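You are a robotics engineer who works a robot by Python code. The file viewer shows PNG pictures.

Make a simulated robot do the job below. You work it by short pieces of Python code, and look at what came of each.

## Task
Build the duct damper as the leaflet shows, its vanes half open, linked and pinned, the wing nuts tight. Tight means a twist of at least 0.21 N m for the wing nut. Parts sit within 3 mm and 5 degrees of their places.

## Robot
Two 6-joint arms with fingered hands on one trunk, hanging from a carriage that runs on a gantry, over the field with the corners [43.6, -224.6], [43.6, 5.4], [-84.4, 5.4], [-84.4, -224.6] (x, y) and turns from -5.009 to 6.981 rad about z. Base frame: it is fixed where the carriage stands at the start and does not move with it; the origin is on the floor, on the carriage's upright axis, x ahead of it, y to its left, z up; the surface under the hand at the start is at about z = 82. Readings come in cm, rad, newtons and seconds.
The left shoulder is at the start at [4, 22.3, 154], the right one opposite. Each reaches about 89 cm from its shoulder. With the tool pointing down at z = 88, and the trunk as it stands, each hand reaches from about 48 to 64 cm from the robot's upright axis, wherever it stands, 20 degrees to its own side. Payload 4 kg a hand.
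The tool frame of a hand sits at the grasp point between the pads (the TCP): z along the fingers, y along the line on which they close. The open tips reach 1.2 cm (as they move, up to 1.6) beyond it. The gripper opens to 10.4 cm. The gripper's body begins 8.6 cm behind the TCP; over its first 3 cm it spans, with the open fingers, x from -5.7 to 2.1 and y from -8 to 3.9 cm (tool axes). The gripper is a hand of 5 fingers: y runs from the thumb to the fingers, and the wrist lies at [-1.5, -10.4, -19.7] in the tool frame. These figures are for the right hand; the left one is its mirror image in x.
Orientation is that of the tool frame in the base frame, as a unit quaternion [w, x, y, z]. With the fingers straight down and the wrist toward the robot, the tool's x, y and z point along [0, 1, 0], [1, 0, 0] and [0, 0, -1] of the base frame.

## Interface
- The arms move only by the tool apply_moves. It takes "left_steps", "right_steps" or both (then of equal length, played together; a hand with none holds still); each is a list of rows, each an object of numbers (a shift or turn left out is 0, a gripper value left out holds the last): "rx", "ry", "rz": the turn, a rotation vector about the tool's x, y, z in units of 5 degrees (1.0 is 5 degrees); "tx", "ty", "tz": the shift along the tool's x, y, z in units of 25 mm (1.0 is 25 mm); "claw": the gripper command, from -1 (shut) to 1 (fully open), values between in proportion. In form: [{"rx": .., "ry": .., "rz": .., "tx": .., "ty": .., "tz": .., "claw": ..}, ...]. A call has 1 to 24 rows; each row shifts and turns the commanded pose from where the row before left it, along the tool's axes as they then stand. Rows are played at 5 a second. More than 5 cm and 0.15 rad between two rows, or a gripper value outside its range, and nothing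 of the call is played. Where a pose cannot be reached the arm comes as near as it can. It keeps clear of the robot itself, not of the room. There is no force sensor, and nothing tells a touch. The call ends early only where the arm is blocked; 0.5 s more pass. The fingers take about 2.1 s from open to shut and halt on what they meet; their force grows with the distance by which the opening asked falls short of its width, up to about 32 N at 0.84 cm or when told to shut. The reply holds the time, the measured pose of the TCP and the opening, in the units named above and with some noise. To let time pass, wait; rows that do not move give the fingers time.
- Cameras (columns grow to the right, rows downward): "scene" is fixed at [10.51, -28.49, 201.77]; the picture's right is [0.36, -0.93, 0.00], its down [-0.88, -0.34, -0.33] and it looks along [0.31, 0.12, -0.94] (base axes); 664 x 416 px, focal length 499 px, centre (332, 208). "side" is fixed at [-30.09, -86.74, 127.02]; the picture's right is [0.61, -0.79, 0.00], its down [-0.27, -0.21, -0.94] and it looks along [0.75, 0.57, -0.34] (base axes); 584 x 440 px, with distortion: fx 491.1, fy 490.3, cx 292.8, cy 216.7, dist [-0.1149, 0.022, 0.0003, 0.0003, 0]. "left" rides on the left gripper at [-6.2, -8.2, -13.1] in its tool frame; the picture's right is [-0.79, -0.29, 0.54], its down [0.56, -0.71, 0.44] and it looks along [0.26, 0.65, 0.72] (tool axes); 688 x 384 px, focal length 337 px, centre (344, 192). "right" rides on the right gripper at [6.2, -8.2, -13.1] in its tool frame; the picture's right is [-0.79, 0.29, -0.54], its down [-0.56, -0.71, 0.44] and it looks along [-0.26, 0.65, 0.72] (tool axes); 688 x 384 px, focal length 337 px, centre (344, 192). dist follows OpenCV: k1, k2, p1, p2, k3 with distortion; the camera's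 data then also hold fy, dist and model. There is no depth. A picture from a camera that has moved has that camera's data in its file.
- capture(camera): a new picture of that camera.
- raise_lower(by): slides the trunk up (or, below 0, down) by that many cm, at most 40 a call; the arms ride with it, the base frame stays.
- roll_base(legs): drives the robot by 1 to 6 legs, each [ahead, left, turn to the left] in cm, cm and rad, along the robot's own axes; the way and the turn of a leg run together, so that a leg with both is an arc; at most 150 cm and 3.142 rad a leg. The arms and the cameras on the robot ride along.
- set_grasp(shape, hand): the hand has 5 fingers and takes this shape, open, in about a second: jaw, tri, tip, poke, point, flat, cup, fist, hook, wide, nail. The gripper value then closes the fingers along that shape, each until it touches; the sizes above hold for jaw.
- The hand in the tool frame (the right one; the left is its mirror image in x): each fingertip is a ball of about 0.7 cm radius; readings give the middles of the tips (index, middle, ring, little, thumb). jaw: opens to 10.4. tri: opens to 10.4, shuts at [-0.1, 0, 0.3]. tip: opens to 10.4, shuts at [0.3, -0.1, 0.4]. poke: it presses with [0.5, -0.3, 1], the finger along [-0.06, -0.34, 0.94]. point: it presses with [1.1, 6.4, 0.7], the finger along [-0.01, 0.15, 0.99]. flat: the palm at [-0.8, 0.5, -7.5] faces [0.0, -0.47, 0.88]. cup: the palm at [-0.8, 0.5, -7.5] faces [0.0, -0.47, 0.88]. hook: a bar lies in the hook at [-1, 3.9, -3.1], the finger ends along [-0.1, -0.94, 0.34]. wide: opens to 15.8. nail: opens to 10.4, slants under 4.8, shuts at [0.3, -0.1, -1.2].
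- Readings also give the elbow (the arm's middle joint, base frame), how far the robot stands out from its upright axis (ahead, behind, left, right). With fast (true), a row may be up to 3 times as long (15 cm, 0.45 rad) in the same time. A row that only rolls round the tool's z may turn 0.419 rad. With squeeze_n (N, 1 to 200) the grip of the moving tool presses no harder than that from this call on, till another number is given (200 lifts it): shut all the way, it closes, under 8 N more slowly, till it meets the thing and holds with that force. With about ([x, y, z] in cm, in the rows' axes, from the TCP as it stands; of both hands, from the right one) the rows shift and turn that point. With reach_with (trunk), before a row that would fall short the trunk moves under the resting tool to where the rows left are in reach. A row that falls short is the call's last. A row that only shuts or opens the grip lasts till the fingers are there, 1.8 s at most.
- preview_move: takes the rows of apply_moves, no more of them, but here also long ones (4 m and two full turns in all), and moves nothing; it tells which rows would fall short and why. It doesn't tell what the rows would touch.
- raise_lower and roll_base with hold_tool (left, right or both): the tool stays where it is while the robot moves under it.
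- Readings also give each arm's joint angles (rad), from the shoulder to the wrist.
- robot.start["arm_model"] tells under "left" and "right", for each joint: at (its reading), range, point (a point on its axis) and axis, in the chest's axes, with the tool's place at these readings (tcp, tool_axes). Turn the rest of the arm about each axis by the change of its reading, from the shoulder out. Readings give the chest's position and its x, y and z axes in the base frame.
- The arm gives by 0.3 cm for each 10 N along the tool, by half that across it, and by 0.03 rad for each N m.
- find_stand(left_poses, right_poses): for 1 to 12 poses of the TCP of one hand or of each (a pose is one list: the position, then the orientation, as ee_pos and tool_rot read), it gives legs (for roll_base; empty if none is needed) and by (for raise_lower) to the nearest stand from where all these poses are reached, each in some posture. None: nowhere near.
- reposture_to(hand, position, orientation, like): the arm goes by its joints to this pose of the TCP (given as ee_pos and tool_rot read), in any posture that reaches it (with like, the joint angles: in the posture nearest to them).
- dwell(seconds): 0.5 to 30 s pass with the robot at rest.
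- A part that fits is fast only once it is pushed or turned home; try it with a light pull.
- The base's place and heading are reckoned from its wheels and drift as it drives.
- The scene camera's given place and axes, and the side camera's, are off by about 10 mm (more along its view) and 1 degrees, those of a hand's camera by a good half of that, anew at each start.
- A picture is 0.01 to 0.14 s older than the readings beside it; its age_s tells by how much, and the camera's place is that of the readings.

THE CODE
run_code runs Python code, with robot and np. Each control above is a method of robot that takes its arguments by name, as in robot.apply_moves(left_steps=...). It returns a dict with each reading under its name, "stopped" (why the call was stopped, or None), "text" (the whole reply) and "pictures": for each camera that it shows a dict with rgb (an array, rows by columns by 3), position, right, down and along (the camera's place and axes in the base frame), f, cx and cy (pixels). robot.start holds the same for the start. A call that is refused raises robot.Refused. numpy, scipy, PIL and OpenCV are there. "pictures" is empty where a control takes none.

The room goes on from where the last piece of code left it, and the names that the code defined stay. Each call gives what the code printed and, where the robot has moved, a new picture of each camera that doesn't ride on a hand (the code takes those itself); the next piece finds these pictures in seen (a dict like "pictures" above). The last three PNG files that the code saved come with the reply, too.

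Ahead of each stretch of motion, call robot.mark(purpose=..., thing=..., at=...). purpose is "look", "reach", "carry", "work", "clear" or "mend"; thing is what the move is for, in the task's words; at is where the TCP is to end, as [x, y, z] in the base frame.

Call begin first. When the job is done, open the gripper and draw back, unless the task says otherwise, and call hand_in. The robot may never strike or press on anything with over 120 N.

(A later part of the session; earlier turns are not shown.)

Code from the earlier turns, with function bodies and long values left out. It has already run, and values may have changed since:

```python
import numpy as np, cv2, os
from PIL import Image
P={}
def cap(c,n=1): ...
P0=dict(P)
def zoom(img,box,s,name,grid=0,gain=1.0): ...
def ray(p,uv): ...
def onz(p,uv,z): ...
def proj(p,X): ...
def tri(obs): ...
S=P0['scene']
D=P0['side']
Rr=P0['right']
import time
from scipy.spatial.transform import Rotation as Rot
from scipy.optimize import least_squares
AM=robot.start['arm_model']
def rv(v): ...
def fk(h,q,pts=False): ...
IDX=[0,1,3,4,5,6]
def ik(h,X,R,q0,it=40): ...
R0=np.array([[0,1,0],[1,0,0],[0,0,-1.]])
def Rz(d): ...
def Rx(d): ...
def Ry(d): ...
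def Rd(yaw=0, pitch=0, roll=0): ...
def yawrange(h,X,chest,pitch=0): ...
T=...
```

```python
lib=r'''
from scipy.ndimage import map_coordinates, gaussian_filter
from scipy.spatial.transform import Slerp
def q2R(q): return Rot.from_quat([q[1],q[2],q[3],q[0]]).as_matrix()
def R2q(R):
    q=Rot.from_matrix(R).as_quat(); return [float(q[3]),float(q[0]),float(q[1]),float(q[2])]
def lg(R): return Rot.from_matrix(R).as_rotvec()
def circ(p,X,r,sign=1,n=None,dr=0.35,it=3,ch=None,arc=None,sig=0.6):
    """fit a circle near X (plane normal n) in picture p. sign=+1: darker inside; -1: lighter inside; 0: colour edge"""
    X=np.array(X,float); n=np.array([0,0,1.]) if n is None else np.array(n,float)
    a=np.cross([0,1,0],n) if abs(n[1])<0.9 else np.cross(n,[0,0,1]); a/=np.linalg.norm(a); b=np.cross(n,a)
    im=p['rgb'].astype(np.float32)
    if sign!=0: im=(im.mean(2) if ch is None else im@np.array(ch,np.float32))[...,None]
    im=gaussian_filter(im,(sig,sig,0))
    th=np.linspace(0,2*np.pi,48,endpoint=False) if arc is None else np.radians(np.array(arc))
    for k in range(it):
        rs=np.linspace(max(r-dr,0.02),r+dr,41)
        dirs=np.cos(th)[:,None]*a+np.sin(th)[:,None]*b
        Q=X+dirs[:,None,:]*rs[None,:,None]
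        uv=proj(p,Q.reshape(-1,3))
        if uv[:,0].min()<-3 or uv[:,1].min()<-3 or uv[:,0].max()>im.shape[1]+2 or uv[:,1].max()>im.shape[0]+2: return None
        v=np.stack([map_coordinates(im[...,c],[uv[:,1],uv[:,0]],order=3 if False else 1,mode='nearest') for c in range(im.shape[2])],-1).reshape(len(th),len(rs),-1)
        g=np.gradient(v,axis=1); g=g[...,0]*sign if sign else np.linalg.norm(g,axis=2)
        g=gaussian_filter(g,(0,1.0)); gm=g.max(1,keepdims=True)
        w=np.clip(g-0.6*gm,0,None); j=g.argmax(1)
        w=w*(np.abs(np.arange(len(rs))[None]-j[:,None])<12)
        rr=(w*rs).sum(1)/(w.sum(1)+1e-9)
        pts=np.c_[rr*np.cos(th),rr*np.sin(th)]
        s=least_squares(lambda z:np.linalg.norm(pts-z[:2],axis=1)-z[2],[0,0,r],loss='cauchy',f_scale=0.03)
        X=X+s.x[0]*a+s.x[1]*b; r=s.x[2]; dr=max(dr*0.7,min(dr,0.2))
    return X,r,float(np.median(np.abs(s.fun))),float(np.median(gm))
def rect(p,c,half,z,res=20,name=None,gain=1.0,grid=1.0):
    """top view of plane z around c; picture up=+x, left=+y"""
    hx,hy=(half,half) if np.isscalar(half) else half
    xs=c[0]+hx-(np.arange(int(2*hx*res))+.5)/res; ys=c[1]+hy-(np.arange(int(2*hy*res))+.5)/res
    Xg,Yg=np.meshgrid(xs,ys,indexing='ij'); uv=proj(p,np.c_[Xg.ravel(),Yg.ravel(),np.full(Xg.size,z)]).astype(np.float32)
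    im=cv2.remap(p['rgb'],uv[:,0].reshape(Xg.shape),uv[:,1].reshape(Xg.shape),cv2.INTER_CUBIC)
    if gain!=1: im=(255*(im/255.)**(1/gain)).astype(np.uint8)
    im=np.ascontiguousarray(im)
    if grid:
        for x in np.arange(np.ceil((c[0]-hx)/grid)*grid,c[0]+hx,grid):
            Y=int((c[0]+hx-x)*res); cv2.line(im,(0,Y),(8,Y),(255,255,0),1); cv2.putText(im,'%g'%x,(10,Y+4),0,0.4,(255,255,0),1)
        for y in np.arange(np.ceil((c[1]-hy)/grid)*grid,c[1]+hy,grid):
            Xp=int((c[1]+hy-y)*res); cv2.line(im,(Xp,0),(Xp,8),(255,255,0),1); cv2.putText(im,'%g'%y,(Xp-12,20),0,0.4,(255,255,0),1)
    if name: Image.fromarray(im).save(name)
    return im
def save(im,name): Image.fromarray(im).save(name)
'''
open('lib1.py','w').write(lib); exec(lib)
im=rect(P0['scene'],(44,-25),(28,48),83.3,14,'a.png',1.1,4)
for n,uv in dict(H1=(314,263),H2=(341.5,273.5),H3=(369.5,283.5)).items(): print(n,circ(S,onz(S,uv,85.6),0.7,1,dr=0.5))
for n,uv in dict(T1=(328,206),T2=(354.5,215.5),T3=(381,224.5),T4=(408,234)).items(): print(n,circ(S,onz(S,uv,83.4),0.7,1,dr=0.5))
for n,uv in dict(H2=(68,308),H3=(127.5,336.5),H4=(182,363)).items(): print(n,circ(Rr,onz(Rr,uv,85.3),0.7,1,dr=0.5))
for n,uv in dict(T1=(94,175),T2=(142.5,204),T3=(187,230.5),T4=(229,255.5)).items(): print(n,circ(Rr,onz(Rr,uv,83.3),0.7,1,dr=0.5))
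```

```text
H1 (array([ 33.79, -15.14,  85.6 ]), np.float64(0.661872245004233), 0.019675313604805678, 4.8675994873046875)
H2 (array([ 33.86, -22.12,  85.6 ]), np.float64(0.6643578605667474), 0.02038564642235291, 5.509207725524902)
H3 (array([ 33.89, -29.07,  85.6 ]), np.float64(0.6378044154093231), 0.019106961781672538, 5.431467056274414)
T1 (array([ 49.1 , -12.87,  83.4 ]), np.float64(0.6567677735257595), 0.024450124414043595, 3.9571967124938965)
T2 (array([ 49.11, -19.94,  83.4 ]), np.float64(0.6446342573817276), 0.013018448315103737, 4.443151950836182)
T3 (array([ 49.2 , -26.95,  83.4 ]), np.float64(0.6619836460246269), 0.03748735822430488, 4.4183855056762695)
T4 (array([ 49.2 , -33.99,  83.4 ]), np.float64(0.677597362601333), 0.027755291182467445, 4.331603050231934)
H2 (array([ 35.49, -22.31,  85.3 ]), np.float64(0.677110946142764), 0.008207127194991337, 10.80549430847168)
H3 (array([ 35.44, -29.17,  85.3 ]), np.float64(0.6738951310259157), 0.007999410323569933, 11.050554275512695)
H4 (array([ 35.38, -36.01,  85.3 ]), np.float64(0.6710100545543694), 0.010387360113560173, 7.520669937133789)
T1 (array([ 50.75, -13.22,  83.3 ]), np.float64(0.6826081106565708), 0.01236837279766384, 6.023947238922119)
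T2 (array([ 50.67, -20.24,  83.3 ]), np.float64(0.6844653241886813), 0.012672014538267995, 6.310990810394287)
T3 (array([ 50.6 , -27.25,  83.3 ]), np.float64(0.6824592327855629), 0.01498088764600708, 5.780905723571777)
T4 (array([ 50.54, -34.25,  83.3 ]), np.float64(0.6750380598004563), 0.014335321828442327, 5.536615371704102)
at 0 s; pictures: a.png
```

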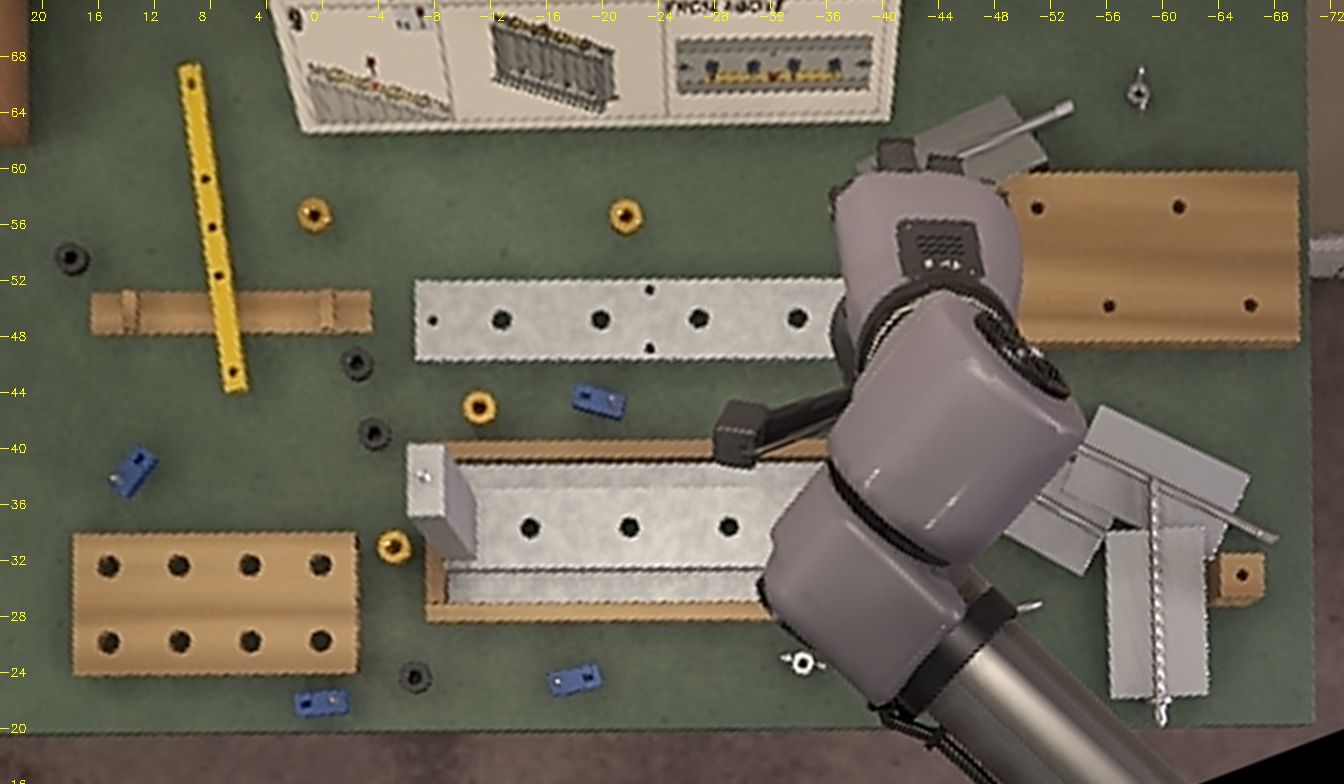

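```python
lib=r'''
ST={'cmd':{},'claw':{'left':1.0,'right':1.0},'r':robot.start,'stand':0}
for h in ('left','right'):
    ST['cmd'][h]=(np.array(robot.start[h+'_ee_pos'],float),q2R(robot.start[h+'_tool_rot']))
def meas(h,r=None):
    r=r or ST['r']; return np.array(r[h+'_ee_pos'],float),q2R(r[h+'_tool_rot'])
def g2c(g): return float(np.clip(2*g/10.4-1,-1,1))
def plan(h,wps,n=None,v=3.6,w=0.125,gap=None,gspan=(0,1),ease=True):
    """poses along rounded waypoints; wps: list of (pos,R or None)"""
    X0,Ra=ST['cmd'][h]; Xs=[X0];Rs=[Ra]
    for X,R in wps: Xs.append(np.array(X,float)); Rs.append(Rs[-1] if R is None else R)
    seg=[max(np.linalg.norm(Xs[i+1]-Xs[i])/v,np.linalg.norm(lg(Rs[i].T@Rs[i+1]))/w,1e-4) for i in range(len(wps))]
    c=np.r_[0,np.cumsum(seg)];L=c[-1]
    n0=max(1,int(np.ceil(L+(1.6 if (ease and L>1.5) else 0)-1e-6)))
    n=max(n or 0,n0)
    wt=np.ones(n)
    if ease and n>=4: wt[0]=0.55;wt[-1]=0.3;wt[-2]=0.7
    elif ease and n==3: wt[:]=[0.8,1,0.5]
    s=np.cumsum(wt)/wt.sum()*L
    sl=Slerp(c,Rot.from_matrix(np.array(Rs)))
    out=[(np.array([np.interp(t,c,[X[k] for X in Xs]) for k in range(3)]),sl(min(t,L)).as_matrix()) for t in s]
    return out
def torows(h,poses,gap=None,gspan=(0,1)):
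    X,R=ST['cmd'][h];rows=[];c0=ST['claw'][h]
    for i,(X2,R2) in enumerate(poses):
        t=R.T@(X2-X)/2.5;r=np.degrees(lg(R.T@R2))/5
        row=dict(tx=float(t[0]),ty=float(t[1]),tz=float(t[2]),rx=float(r[0]),ry=float(r[1]),rz=float(r[2]))
        if gap is not None:
            f=np.clip(((i+1)/len(poses)-gspan[0])/max(gspan[1]-gspan[0],1e-6),0,1)
            if f>0: row['claw']=float(c0+(g2c(gap)-c0)*f)
        rows.append(row);X,R=X2,R2
    return rows
def report(r,hs):
    for h in hs:
        X,R=meas(h,r);Xc,Rc=ST['cmd'][h]
        print(f"{h} t={r['clock']:.1f} pos {X} err {X-Xc} rot err(deg) {np.degrees(lg(R@Rc.T))} gap {r[h+'_finger_gap']}", ('STOP '+str(r['stopped'])) if r['stopped'] else '')
def play(poses,gap={},gspan=(0,1),quiet=False,**kw):
    rows={h:torows(h,poses[h],gap.get(h),gspan) for h in poses}
    n=len(list(rows.values())[0])
    for i in range(0,n,24):
        r=robot.apply_moves(**{h+'_steps':rows[h][i:i+24] for h in rows},**kw); ST['r']=r
        for h in rows:
            ST['cmd'][h]=poses[h][min(i+24,n)-1]
            for row in rows[h][i:i+24]:
                if 'claw' in row: ST['claw'][h]=row['claw']
        if r['stopped']:
            report(r,rows); print(r['text'][:600])
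            for h in rows: ST['cmd'][h]=meas(h,r)
            raise RuntimeError('stopped: '+str(r['stopped']))
    if not quiet: report(r,rows)
    return r
def go(h,*wps,gap=None,gspan=(0,1),n=None,v=3.6,w=0.125,ease=True,**kw):
    wps=[x if isinstance(x,tuple) and len(x)==2 else (x,None) for x in wps]
    return play({h:plan(h,wps,n,v,w,ease=ease)},{h:gap},gspan,**kw)
def go2(L,R_,gl=None,gr=None,gspan=(0,1),v=3.6,w=0.125,**kw):
    n=max(len(plan('left',L,None,v,w)),len(plan('right',R_,None,v,w)))
    return play({'left':plan('left',L,n,v,w),'right':plan('right',R_,n,v,w)},{'left':gl,'right':gr},gspan,**kw)
def grip(h,gap,sq=None,quiet=False):
    kw={} if sq is None else dict(squeeze_n=sq)
    c=g2c(gap); r=robot.apply_moves(**{h+'_steps':[{'claw':c}]},**kw); ST['r']=r; ST['claw'][h]=c
    if not quiet: report(r,[h]); print('tips',r[h+'_fingertips'])
    return r
def shape(h,s):
    r=robot.set_grasp(shape=s,hand=h); ST['r']=r; ST['claw'][h]=1.0; return r
def lift(by,**kw):
    r=robot.raise_lower(by=by,**kw); ST['r']=r
    for h in ('left','right'):
        if kw.get('hold_tool') not in (h,'both'): ST['cmd'][h]=(ST['cmd'][h][0]+[0,0,by],ST['cmd'][h][1])
    report(r,['left','right']); return r
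def mark(p,t,at): robot.mark(purpose=p,thing=t,at=[float(x) for x in at])
def check(h,poses,chest=None,Rc=None,q=None,verbose=True):
    r=ST['r']; chest=np.array(r['chest position']) if chest is None else np.array(chest,float); Rc=np.array(r['chest axes']).T if Rc is None else Rc
    q=np.array(r[h+'_joint angles']) if q is None else q; Q=[];E=[]
    for X,R in poses:
        q,e=ik(h,Rc.T@(X-chest),Rc.T@R,q); Q.append(q);E.append(e)
    Q=np.array(Q);rg=np.array(AM[h]['range'])
    mg=np.minimum(Q-rg[:,0],rg[:,1]-Q)[:,IDX].min(0)
    if verbose: print(h,'max err %.2f'%max(E),'margins',mg,'min|q5| %.2f'%np.abs(Q[:,5]).min(),'max dq %.2f'%(np.abs(np.diff(Q,axis=0)).max() if len(Q)>1 else 0),'end',Q[-1])
    return Q,np.array(E)
VIEWS=[]
def snap(c,n=3,tag=''):
    p=cap(c,n); p['cam']=c; p['stand']=ST['stand']; p['tag']=tag; p['id']=len(VIEWS); p['t']=ST['r']['clock']
    if c in('left','right'):
        p['tcp'],p['R']=meas(c); p['cmd']=ST['cmd'][c]; p['tips']=np.array(ST['r'][c+'_fingertips'])
    VIEWS.append(p); return p
'''
open('lib2.py','w').write(lib); exec(lib)
for c in ['scene','side','right']: snap(c,4,'start')
print('box corner',onz(S,(227,122),82),onz(S,(148,95),82))
Lw=[((52.5,18.5,104),Rd(0))];Rw=[((26,-22,111),Rd(0)),((24,-9,104),Rd(0))]
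check('left',plan('left',Lw));check('right',plan('right',Rw))
mark('reach','black bush',(24,-9,104))
shape('right','tri');shape('left','tri')
go2(Lw,Rw,4.5,4.5)
pr=snap('right');pl=snap('left')
save(cv2.resize(pr['rgb'],None,fx=2,fy=2,interpolation=cv2.INTER_CUBIC),'a.png');save(cv2.resize(pl['rgb'],None,fx=2,fy=2,interpolation=cv2.INTER_CUBIC),'b.png')
print(ST['r']['text'])
```

```text
box corner [62.43 21.62 82.  ] [62.33 45.53 82.  ]
left max err 0.01 margins [1.28 0.16 0.89 2.51 0.84 2.94] min|q5| 1.10 max dq 0.09 end [ 0.13 -0.24  0.    1.62 -0.23 -1.1  -0.01]
right max err 27.34 margins [0.5  0.   0.   2.47 0.54 1.95] min|q5| 0.87 max dq 0.30 end [-0.65 -0.4   0.    2.33 -0.35 -0.87 -1.05]
left t=3.3 pos [ 56.91  34.58 106.91] err [ 4.41 16.08  2.91] rot err(deg) [ 0.08 -0.08  0.  ] gap 8.4 
right t=3.3 pos [ 32.58 -29.62 116.29] err [  8.58 -20.62  12.29] rot err(deg) [0.24 0.08 0.08] gap 8.4 
clock: 3.3
left_ee_pos: [56.91, 34.58, 106.91]
left_tool_rot: [0.0, 0.707, 0.707, 0.001]
left_finger_gap: 8.4
left_shape: tri
left_fingertips: [[-0.94, 4.76, 0.47], [1.01, 4.62, 0.37], [2.63, -0.71, -5.68], [4.23, -1.01, -6.26], [0.01, -4.34, 0.39]]
left_joint angles: [0.264, 0.197, 0.0, 1.548, 0.197, -1.166, -0.003]
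left_elbow: [15.76, 29.08, 122.32]
right_ee_pos: [32.58, -29.62, 116.29]
right_tool_rot: [-0.002, 0.707, 0.708, 0.001]
right_finger_gap: 8.4
right_shape: tri
right_fingertips: [[0.94, 4.71, 0.52], [-1.01, 4.59, 0.39], [-2.6, -0.75, -5.64], [-4.19, -1.01, -6.2], [0.0, -4.33, 0.43]]
right_joint angles: [-1.159, 1.894, 0.0, 2.456, -0.272, -0.976, 2.058]
right_elbow: [15.44, -55.16, 155.43]
right hand out of reach, approached as far as the arm can: row 4 (row 4: joint 1 at its end (1 is at the shoulder); short by 2.8 cm and 0.0 rad)
left joints allow a turn about the tool's z of: [1.745, -2.269]
right joints allow a turn about the tool's z of: [0.0, -0.524]
trunk travel left (down, up): [-71.3, 8.7]
robot x, y, heading: [-0.27, -0.14, 0.005]
stands out: [64.0, 9.4, 40.7, 62.8]
chest position: [-0.14, -0.07, 154.03]
chest axes: [[1.0, 0.0001, 0.0], [-0.0001, 1.0, 0.0001], [0.0, -0.0001, 1.0]]
at 3 s; pictures: scene, side, a.png, b.png
```

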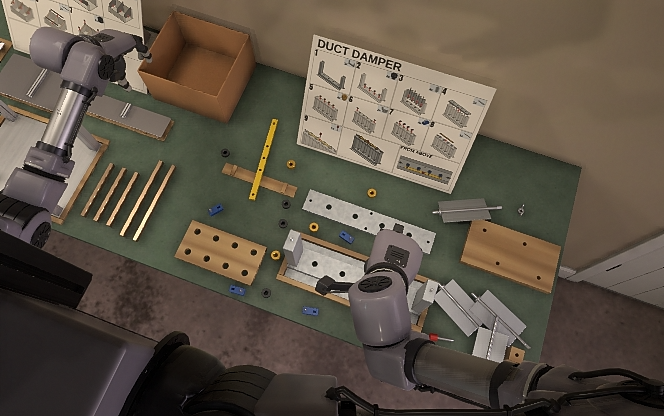

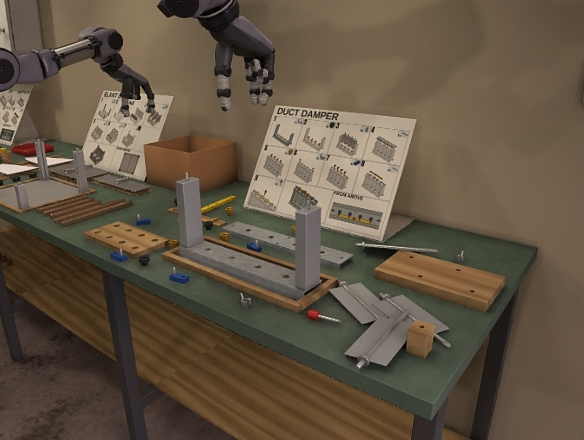

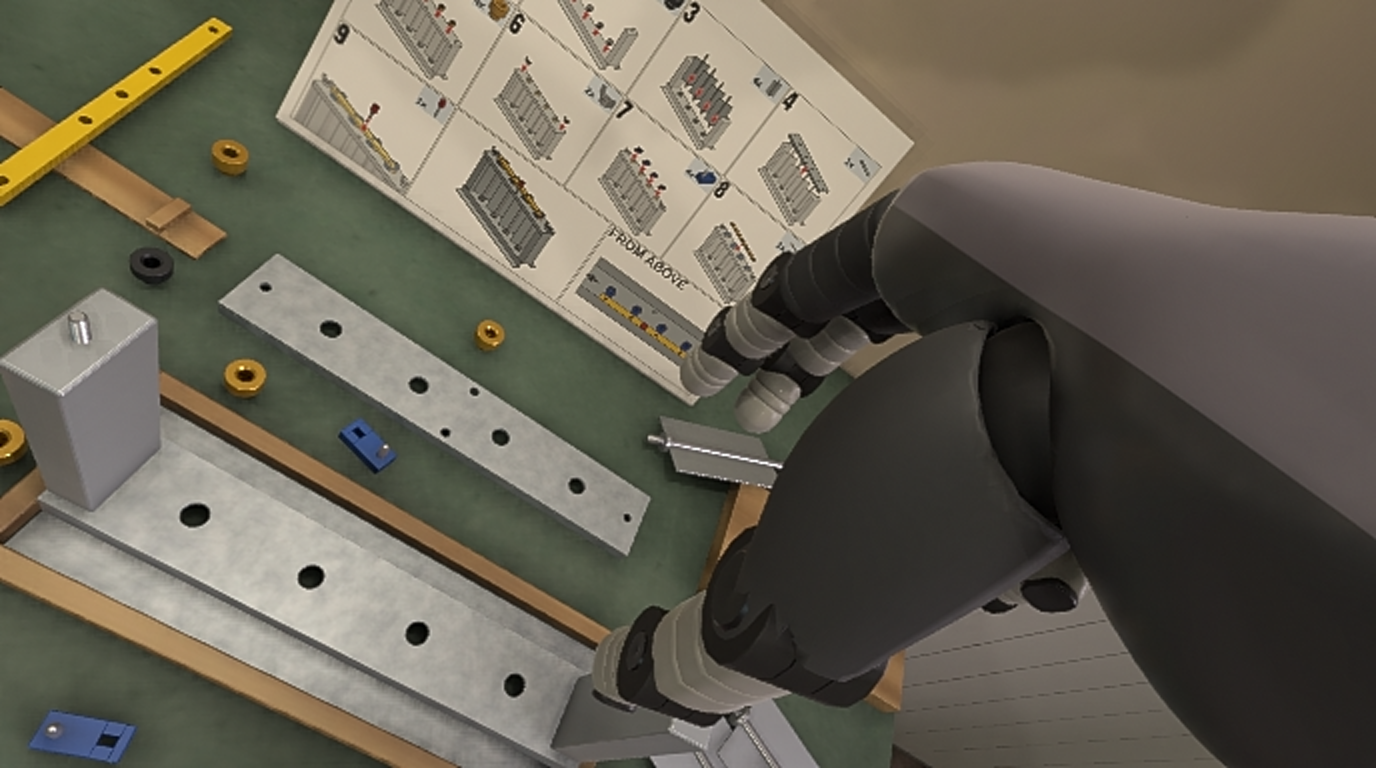

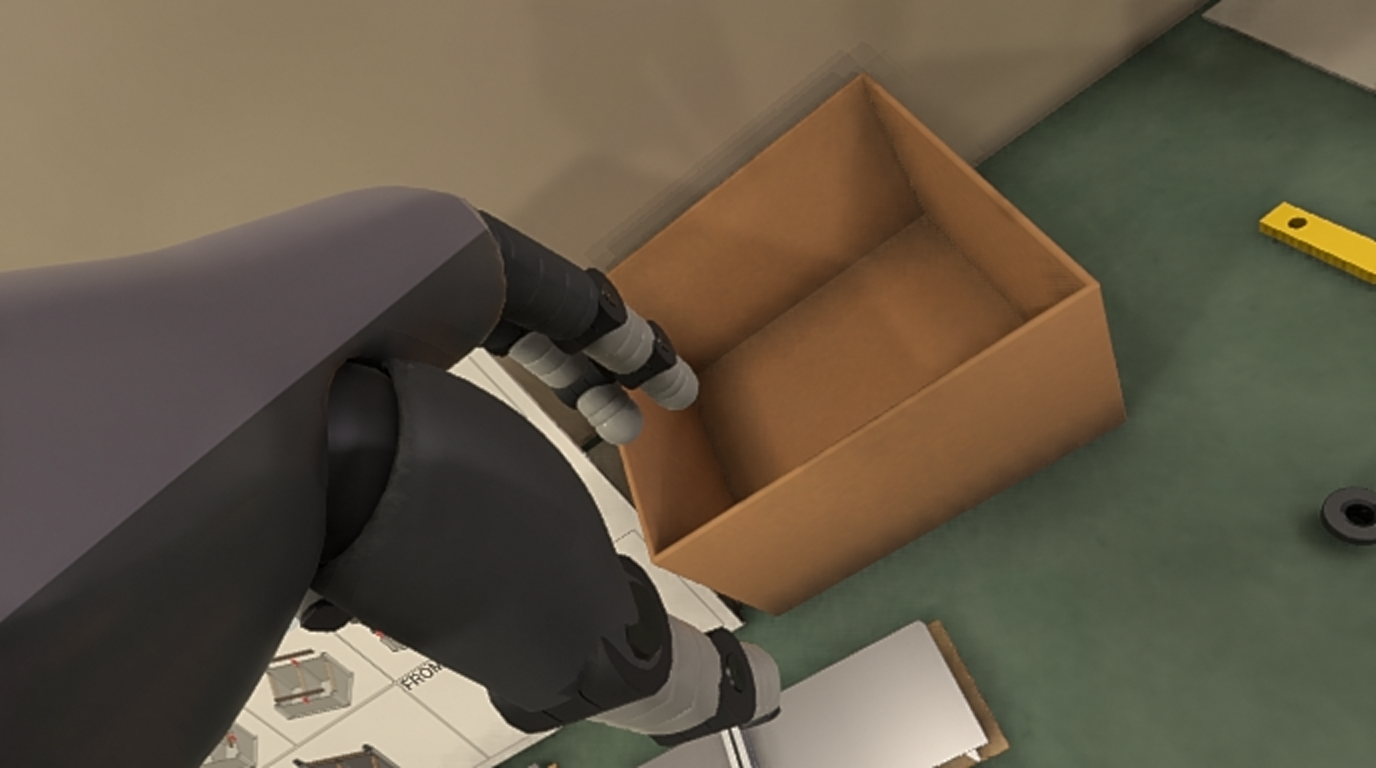

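```python
lib=r'''
def fkb(h,Q):
    m=AM[h];N=len(Q);R=np.tile(np.eye(3),(N,1,1));t=np.zeros((N,3));Pn=[];Ax=[]
    for i in IDX:
        a=np.array(m['axis'][i]);a=a/np.linalg.norm(a);p=np.array(m['point'][i])
        Pn.append(R@p+t);Ax.append(R@a);th=(Q[:,i]-m['at'][i])[:,None,None]
        K=np.array([[0,-a[2],a[1]],[a[2],0,-a[0]],[-a[1],a[0],0]])
        Ri=np.eye(3)+np.sin(th)*K+(1-np.cos(th))*(K@K)
        t=np.einsum('nij,nj->ni',R,p-Ri@p)+t;R=R@Ri
    return R@np.array(m['tcp'])+t,R@np.array(m['tool_axes']).T,np.stack(Pn,1),np.stack(Ax,1)
def ikb(h,X,R,Q,it=12):
    Q=Q.copy();rg=np.array(AM[h]['range']).copy();rg[1,1]=1.45
    for k in range(it+1):
        x,r,Pn,Ax=fkb(h,Q);D=R@r.transpose(0,2,1)
        w=0.5*np.stack([D[:,2,1]-D[:,1,2],D[:,0,2]-D[:,2,0],D[:,1,0]-D[:,0,1]],1)
        s=np.linalg.norm(w,axis=1);ang=np.arctan2(s,(np.trace(D,axis1=1,axis2=2)-1)/2);w*=(ang/(s+1e-9))[:,None]
        e=np.c_[X-x,20*w]
        J=np.concatenate([np.cross(Ax,x[:,None]-Pn),20*Ax],2).transpose(0,2,1)
        if k==it: break
        d=np.einsum('nji,nj->ni',J,np.linalg.solve(J@J.transpose(0,2,1)+0.3*np.eye(6),e[...,None])[...,0])
        d*=np.minimum(1,0.4/(np.abs(d).max(1)+1e-9))[:,None]
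        Q[:,IDX]+=d;Q=np.clip(Q,rg[:,0],rg[:,1])
    return Q,np.linalg.norm(e,axis=1)
def interp(wps,v=6,w=0.3):
    out=[wps[0]]
    for (Xa,Ra),(Xb,Rb) in zip(wps[:-1],wps[1:]):
        Xa=np.array(Xa,float);Xb=np.array(Xb,float);l=lg(Ra.T@Rb);n=max(1,int(np.ceil(max(np.linalg.norm(Xb-Xa)/v,np.linalg.norm(l)/w))))
        out+=[(Xa+(Xb-Xa)*k/n,Ra@rv(l*k/n)) for k in range(1,n+1)]
    return out
def margin(h,Q,E):
    rg=np.array(AM[h]['range']).copy();rg[1,1]=1.45
    mg=np.minimum(Q-rg[:,0],rg[:,1]-Q);mg[:,3]=np.minimum(rg[3,1]-Q[:,3],Q[:,3]-0.3)
    m=np.minimum(mg[:,IDX].min(1),np.abs(Q[:,5])-0.15)
    return np.where(E>0.15,-E/10,m)
QN=np.array([0.1,0.3,0,1.6,0.2,-1.0,0.0])
def score(h,wps,stands,q0=QN):
    st=np.array(stands,float);N=len(st);Rc=Rot.from_euler('z',st[:,3:4],degrees=True).as_matrix()
    Q=np.tile(q0,(N,1));M=np.full(N,9.)
    for k,(X,R) in enumerate(interp(wps)):
        Xl=np.einsum('nji,nj->ni',Rc,np.array(X,float)-st[:,:3]);Rl=Rc.transpose(0,2,1)@R
        Q,E=ikb(h,Xl,Rl,Q,25 if k==0 else 5);M=np.minimum(M,margin(h,Q,E))
    return M
def grid(xs,ys,zs,hs): return np.array([(x,y,z,a) for x in xs for y in ys for z in zs for a in hs],float)
def best(G,M,n=8):
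    for i in np.argsort(-M)[:n]: print(G[i],round(M[i],2))
def play(poses,gap={},gspan=(0,1),quiet=False,force=False,**kw):
    rows={h:torows(h,poses[h],gap.get(h),gspan) for h in poses}
    n=len(list(rows.values())[0])
    for h in poses:
        Q,E=check(h,poses[h],verbose=False)
        if not force and (E.max()>0.15 or Q[:,1].max()>1.45):
            check(h,poses[h]); raise RuntimeError('not reachable by my model; nothing moved')
    if not force:
        pv=robot.preview_move(**{h+'_steps':rows[h][:24] for h in rows}); ST['pv']=pv
        if 'short' in pv['text'] and 'no row' not in pv['text'].lower() and 'none' not in pv['text'].lower():
            print(pv['text']); raise RuntimeError('preview says short; nothing moved')
    for i in range(0,n,24):
        r=robot.apply_moves(**{h+'_steps':rows[h][i:i+24] for h in rows},**kw); ST['r']=r
        for h in rows:
            ST['cmd'][h]=poses[h][min(i+24,n)-1]
            for row in rows[h][i:i+24]:
                if 'claw' in row: ST['claw'][h]=row['claw']
        if r['stopped'] or 'out of reach' in r['text'] or max(np.linalg.norm(meas(h,r)[0]-ST['cmd'][h][0]) for h in rows)>1.5:
            report(r,rows); print(r['text'])
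            for h in rows: ST['cmd'][h]=meas(h,r)
            raise RuntimeError('stopped: '+str(r['stopped']))
    if not quiet: report(r,rows)
    return r
'''
open('lib3.py','w').write(lib); exec(lib)
for h in ('left','right'): ST['cmd'][h]=meas(h); ST['claw'][h]=g2c(8.4)
print(robot.preview_move(left_steps=[{'ty':-1.0}]))
t0=time.time()
G=grid(range(-28,1,4),(-3,1,5),(134,139,144,149,154),(0,10,20))
MR=score('right',[((24,-12,104),Rd(0)),((24,-6.6,92),Rd(0)),((24,-6.6,83),Rd(0)),((24,-7,90),Rd(0)),((26,-15.5,90),Rd(0)),((35,-15.2,90),Rd(0)),((35,-15.2,86),Rd(0)),((35,-17,108),Rd(0))],G)
ML=score('left',[((52,18,104),Rd(0)),((54,18,83),Rd(0))],G)
best(G,MR);print();best(G,np.minimum(MR,ML));print(time.time()-t0)
G=grid(range(-24,5,4),range(-60,-28,4),(134,139,144,149,154),(-10,0,10,20))
w=[((46,-2.4,106),Rd(0)),((46,-2.4,83),Rd(0)),((41,-3.7,83),Rd(0)),((43,-4,106),Rd(0)),((36,-22,104),Rd(0)),((35,-22,86),Rd(0)),((35,-36,86),Rd(0)),((35,-36,100),Rd(0))]
M=score('left',w,G);best(G,M);print()
M2=score('left',[((52,18,104),Rd(20)),((54,18,83),Rd(20))],G);best(G,np.minimum(M,M2))
```

```text
{'stopped': None, 'text': 'every row is in reach\nleft fingertips at the last pose, as now bent (base frame): [[59.1, 33.4, 106.4], [59.0, 35.4, 106.5], [53.7, 37.0, 112.5], [53.4, 38.6, 113.1], [50.1, 34.4, 106.5]]', 'every row is in reach': '', 'left fingertips at the last pose, as now bent (base frame)': [[59.1, 33.4, 106.4], [59.0, 35.4, 106.5], [53.7, 37.0, 112.5], [53.4, 38.6, 113.1], [50.1, 34.4, 106.5]], 'pictures': {}}
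[-28.   5. 149.  20.] 0.35
[-28.   5. 144.  20.] 0.34
[-24.   5. 149.  20.] 0.3
[-24.   5. 154.  20.] 0.29
[-20.   5. 154.  20.] 0.28
[-28.   5. 139.  20.] 0.26
[-28.   5. 154.  20.] 0.26
[-28.   1. 154.  20.] 0.25

[-16.   5. 139.  10.] -0.45
[ -8.   5. 154.   0.] -0.55
[-12.   5. 144.  10.] -0.57
[ -4.   5. 154.   0.] -0.59
[-20.   5. 134.  10.] -0.65
[-12.   5. 149.   0.] -0.67
[  0.   5. 154.   0.] -0.7
[-16.   1. 144.  10.] -0.77
0.6203935146331787
[-16. -56. 139. -10.] 0.26
[-20. -52. 134. -10.] 0.26
[-12. -60. 134.   0.] 0.25
[ -8. -60. 139.   0.] 0.24
[ -4. -60. 144.   0.] 0.24
[-16. -52. 139. -10.] 0.22
[ -8. -60. 134.   0.] 0.2
[-16. -52. 134. -10.] 0.2

[-16. -44. 134. -10.] -0.71
[  4. -52. 149.   0.] -0.84
[-12. -44. 144. -10.] -0.84
[  0. -44. 154. -10.] -0.85
[-20. -40. 134. -10.] -0.85
[-12. -44. 139. -10.] -0.85
[-12. -40. 149. -10.] -0.88
[ -8. -44. 149. -10.] -0.88
at 3 s; pictures: scene, side
```

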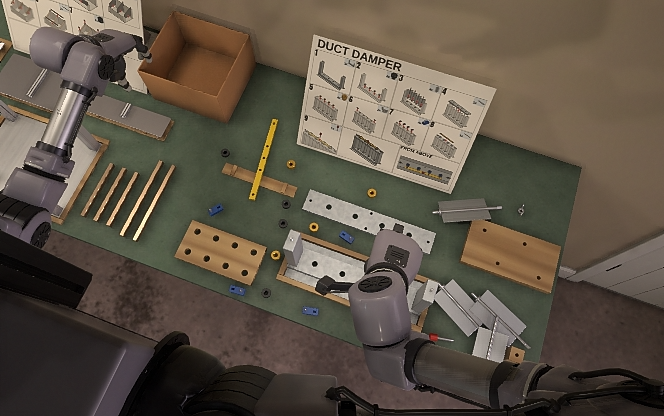

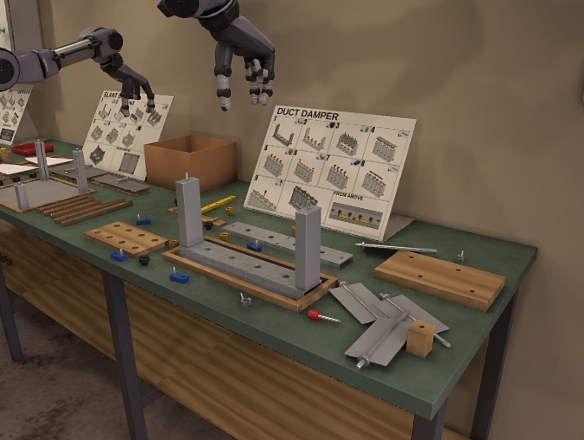

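```python
lib=open('lib3.py').read().replace("if 'short' in pv['text'] and 'no row' not in pv['text'].lower() and 'none' not in pv['text'].lower():","if 'every row is in reach' not in pv['text']:")
open('lib3.py','w').write(lib); exec(lib)
Xr=np.array([40,-33.5,117.]);Rr_=Rd(-20)
Q,E=ikb('right',(Xr-[0,0,154])[None],Rr_[None],QN[None],40);print(Q,E,margin('right',Q,E))
print(score('left',[((52.5,18.5,96),Rd(0)),((54,18,83),Rd(0))],grid([0],[0],[148,146,144],[0])))
```

```text
[[-0.12  0.19  0.    2.31 -0.07 -1.59  0.41]] [0.] [0.2]
[0.17 0.16 0.15]
at 3 s; pictures: none, as the robot has not moved
```

```python
mark('mend','right arm posture',Xr)
r=robot.reposture_to(hand='right',position=Xr.tolist(),orientation=R2q(Rr_),like=Q[0].tolist());ST['r']=r;ST['cmd']['right']=(Xr,Rr_)
report(r,['right']);print(r['right_joint angles'],r['chest position'])
pr=snap('right')
mark('reach','black bush',(53,18,95))
go('left',((52.5,18.5,103),Rd(0)),gap=4.5)
pl=snap('left')
lift(-8)
pl2=snap('left');pr2=snap('right');snap('scene')
def up(p,s=2): return cv2.resize(p['rgb'],None,fx=s,fy=s,interpolation=cv2.INTER_CUBIC)
save(up(pr2),'a.png');save(up(pl),'b.png');save(up(pl2),'c.png')
print(ST['r']['text'])
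```

```text
right t=7.0 pos [ 40.13 -33.49 117.06] err [0.13 0.01 0.06] rot err(deg) [0.09 0.07 0.05] gap 8.49 
[-0.12, 0.188, 0.0, 2.313, -0.065, -1.593, 0.408] [-0.15, -0.07, 154.08]
left hand would fall short: row 6, 7 (row 6: the arm would meet the robot's body; short by 0.7 cm and 0.0 rad; no clear posture reaches the last pose from here; it does with the tool turned by [-0.192, -0.192, 0.0] rad about the base axes; with reach_with the robot looks for a place from which the rows are in reach)
left fingertips at the last pose, as now bent (base frame): [[57.4, 17.3, 102.7], [57.4, 19.3, 102.7], [51.8, 20.9, 108.6], [51.5, 22.5, 109.3], [47.6, 18.4, 102.8]]
Traceback (most recent call last):
  File "code9", line 7, in <module>
    go('left',((52.5,18.5,103),Rd(0)),gap=4.5)
    ~~^^^^^^^^^^^^^^^^^^^^^^^^^^^^^^^^^^^^^^^^
RuntimeError: preview says short; nothing moved
at 7 s; pictures: scene, side
```

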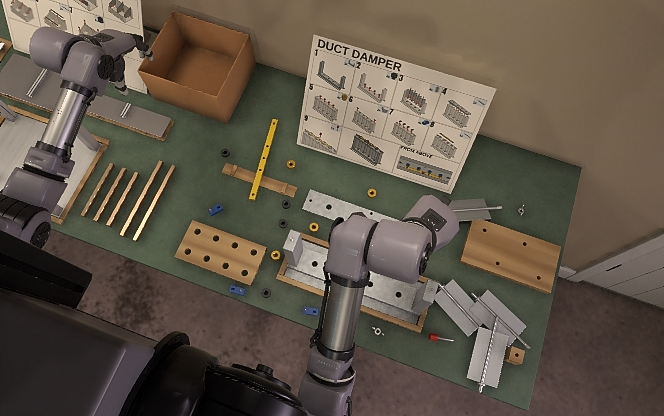

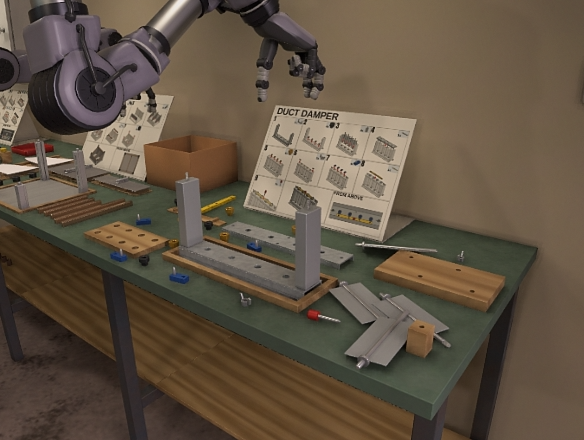

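```python
lib=open('lib3.py').read().replace("""    rg=np.array(AM[h]['range']).copy();rg[1,1]=1.45
    mg=""","""    rg=np.array(AM[h]['range']).copy();rg[1,1]=1.45;rg[1,0]=-0.2
    mg=""")
open('lib3.py','w').write(lib); exec(lib)
def up(p,s=2): return cv2.resize(p['rgb'],None,fx=s,fy=s,interpolation=cv2.INTER_CUBIC)
for yw in (-20,-30,-40): print(yw,score('left',[((52.5,19,95),Rd(yw)),((54,18,83),Rd(yw))],grid([0],[0],[148,146,144,140],[0])))
go('left',((52.5,19.5,103),Rd(-30)),gap=4.5)
pl=snap('left')
lift(-8)
pl2=snap('left');pr2=snap('right');snap('scene')
save(up(pr2),'a.png');save(up(pl),'b.png');save(up(pl2),'c.png')
print(ST['r']['text'])
```

```text
-20 [0.08 0.08 0.07 0.06]
-30 [0.13 0.12 0.12 0.11]
-40 [0.17 0.16 0.16 0.15]
left t=8.9 pos [ 52.52  19.27 103.06] err [ 0.02 -0.23  0.06] rot err(deg) [0.04 0.16 0.1 ] gap 4.77 
left t=10.4 pos [52.59 19.17 95.08] err [ 0.09 -0.33  0.08] rot err(deg) [-0.11  0.2   0.26] gap 4.51 
right t=10.4 pos [ 40.02 -33.52 109.15] err [ 0.02 -0.02  0.15] rot err(deg) [ 0.07 -0.09  0.05] gap 8.49 
clock: 10.4
left_ee_pos: [52.59, 19.17, 95.08]
left_tool_rot: [0.0, 0.865, 0.502, -0.002]
left_finger_gap: 4.51
left_shape: tri
left_fingertips: [[-0.81, 3.03, 0.35], [1.07, 2.95, 0.39], [2.61, -0.68, -5.48], [4.19, -1.04, -6.24], [0.0, -3.03, 0.29]]
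left_joint angles: [0.18, -0.07, 0.0, 1.618, 0.253, -1.241, -0.539]
left_elbow: [13.05, 19.78, 112.97]
right_ee_pos: [40.02, -33.52, 109.15]
right_tool_rot: [0.0, 0.819, 0.574, 0.001]
right_finger_gap: 8.49
right_shape: tri
right_fingertips: [[0.95, 4.93, 0.32], [-1.03, 4.88, 0.33], [-2.6, -0.75, -5.64], [-4.19, -1.01, -6.2], [-0.09, -5.06, 0.23]]
right_joint angles: [-0.12, 0.19, 0.0, 2.313, -0.065, -1.592, 0.41]
right_elbow: [3.01, -29.04, 111.9]
trunk travel left (down, up): [-63.3, 16.7]
robot x, y, heading: [-0.27, -0.14, 0.005]
stands out: [59.1, 9.4, 30.4, 40.1]
chest position: [-0.0, -0.05, 146.04]
chest axes: [[1.0, 0.0, 0.0001], [0.0, 1.0, 0.0], [-0.0001, 0.0, 1.0]]
at 10 s; pictures: scene, side, a.png, b.png, c.png
```

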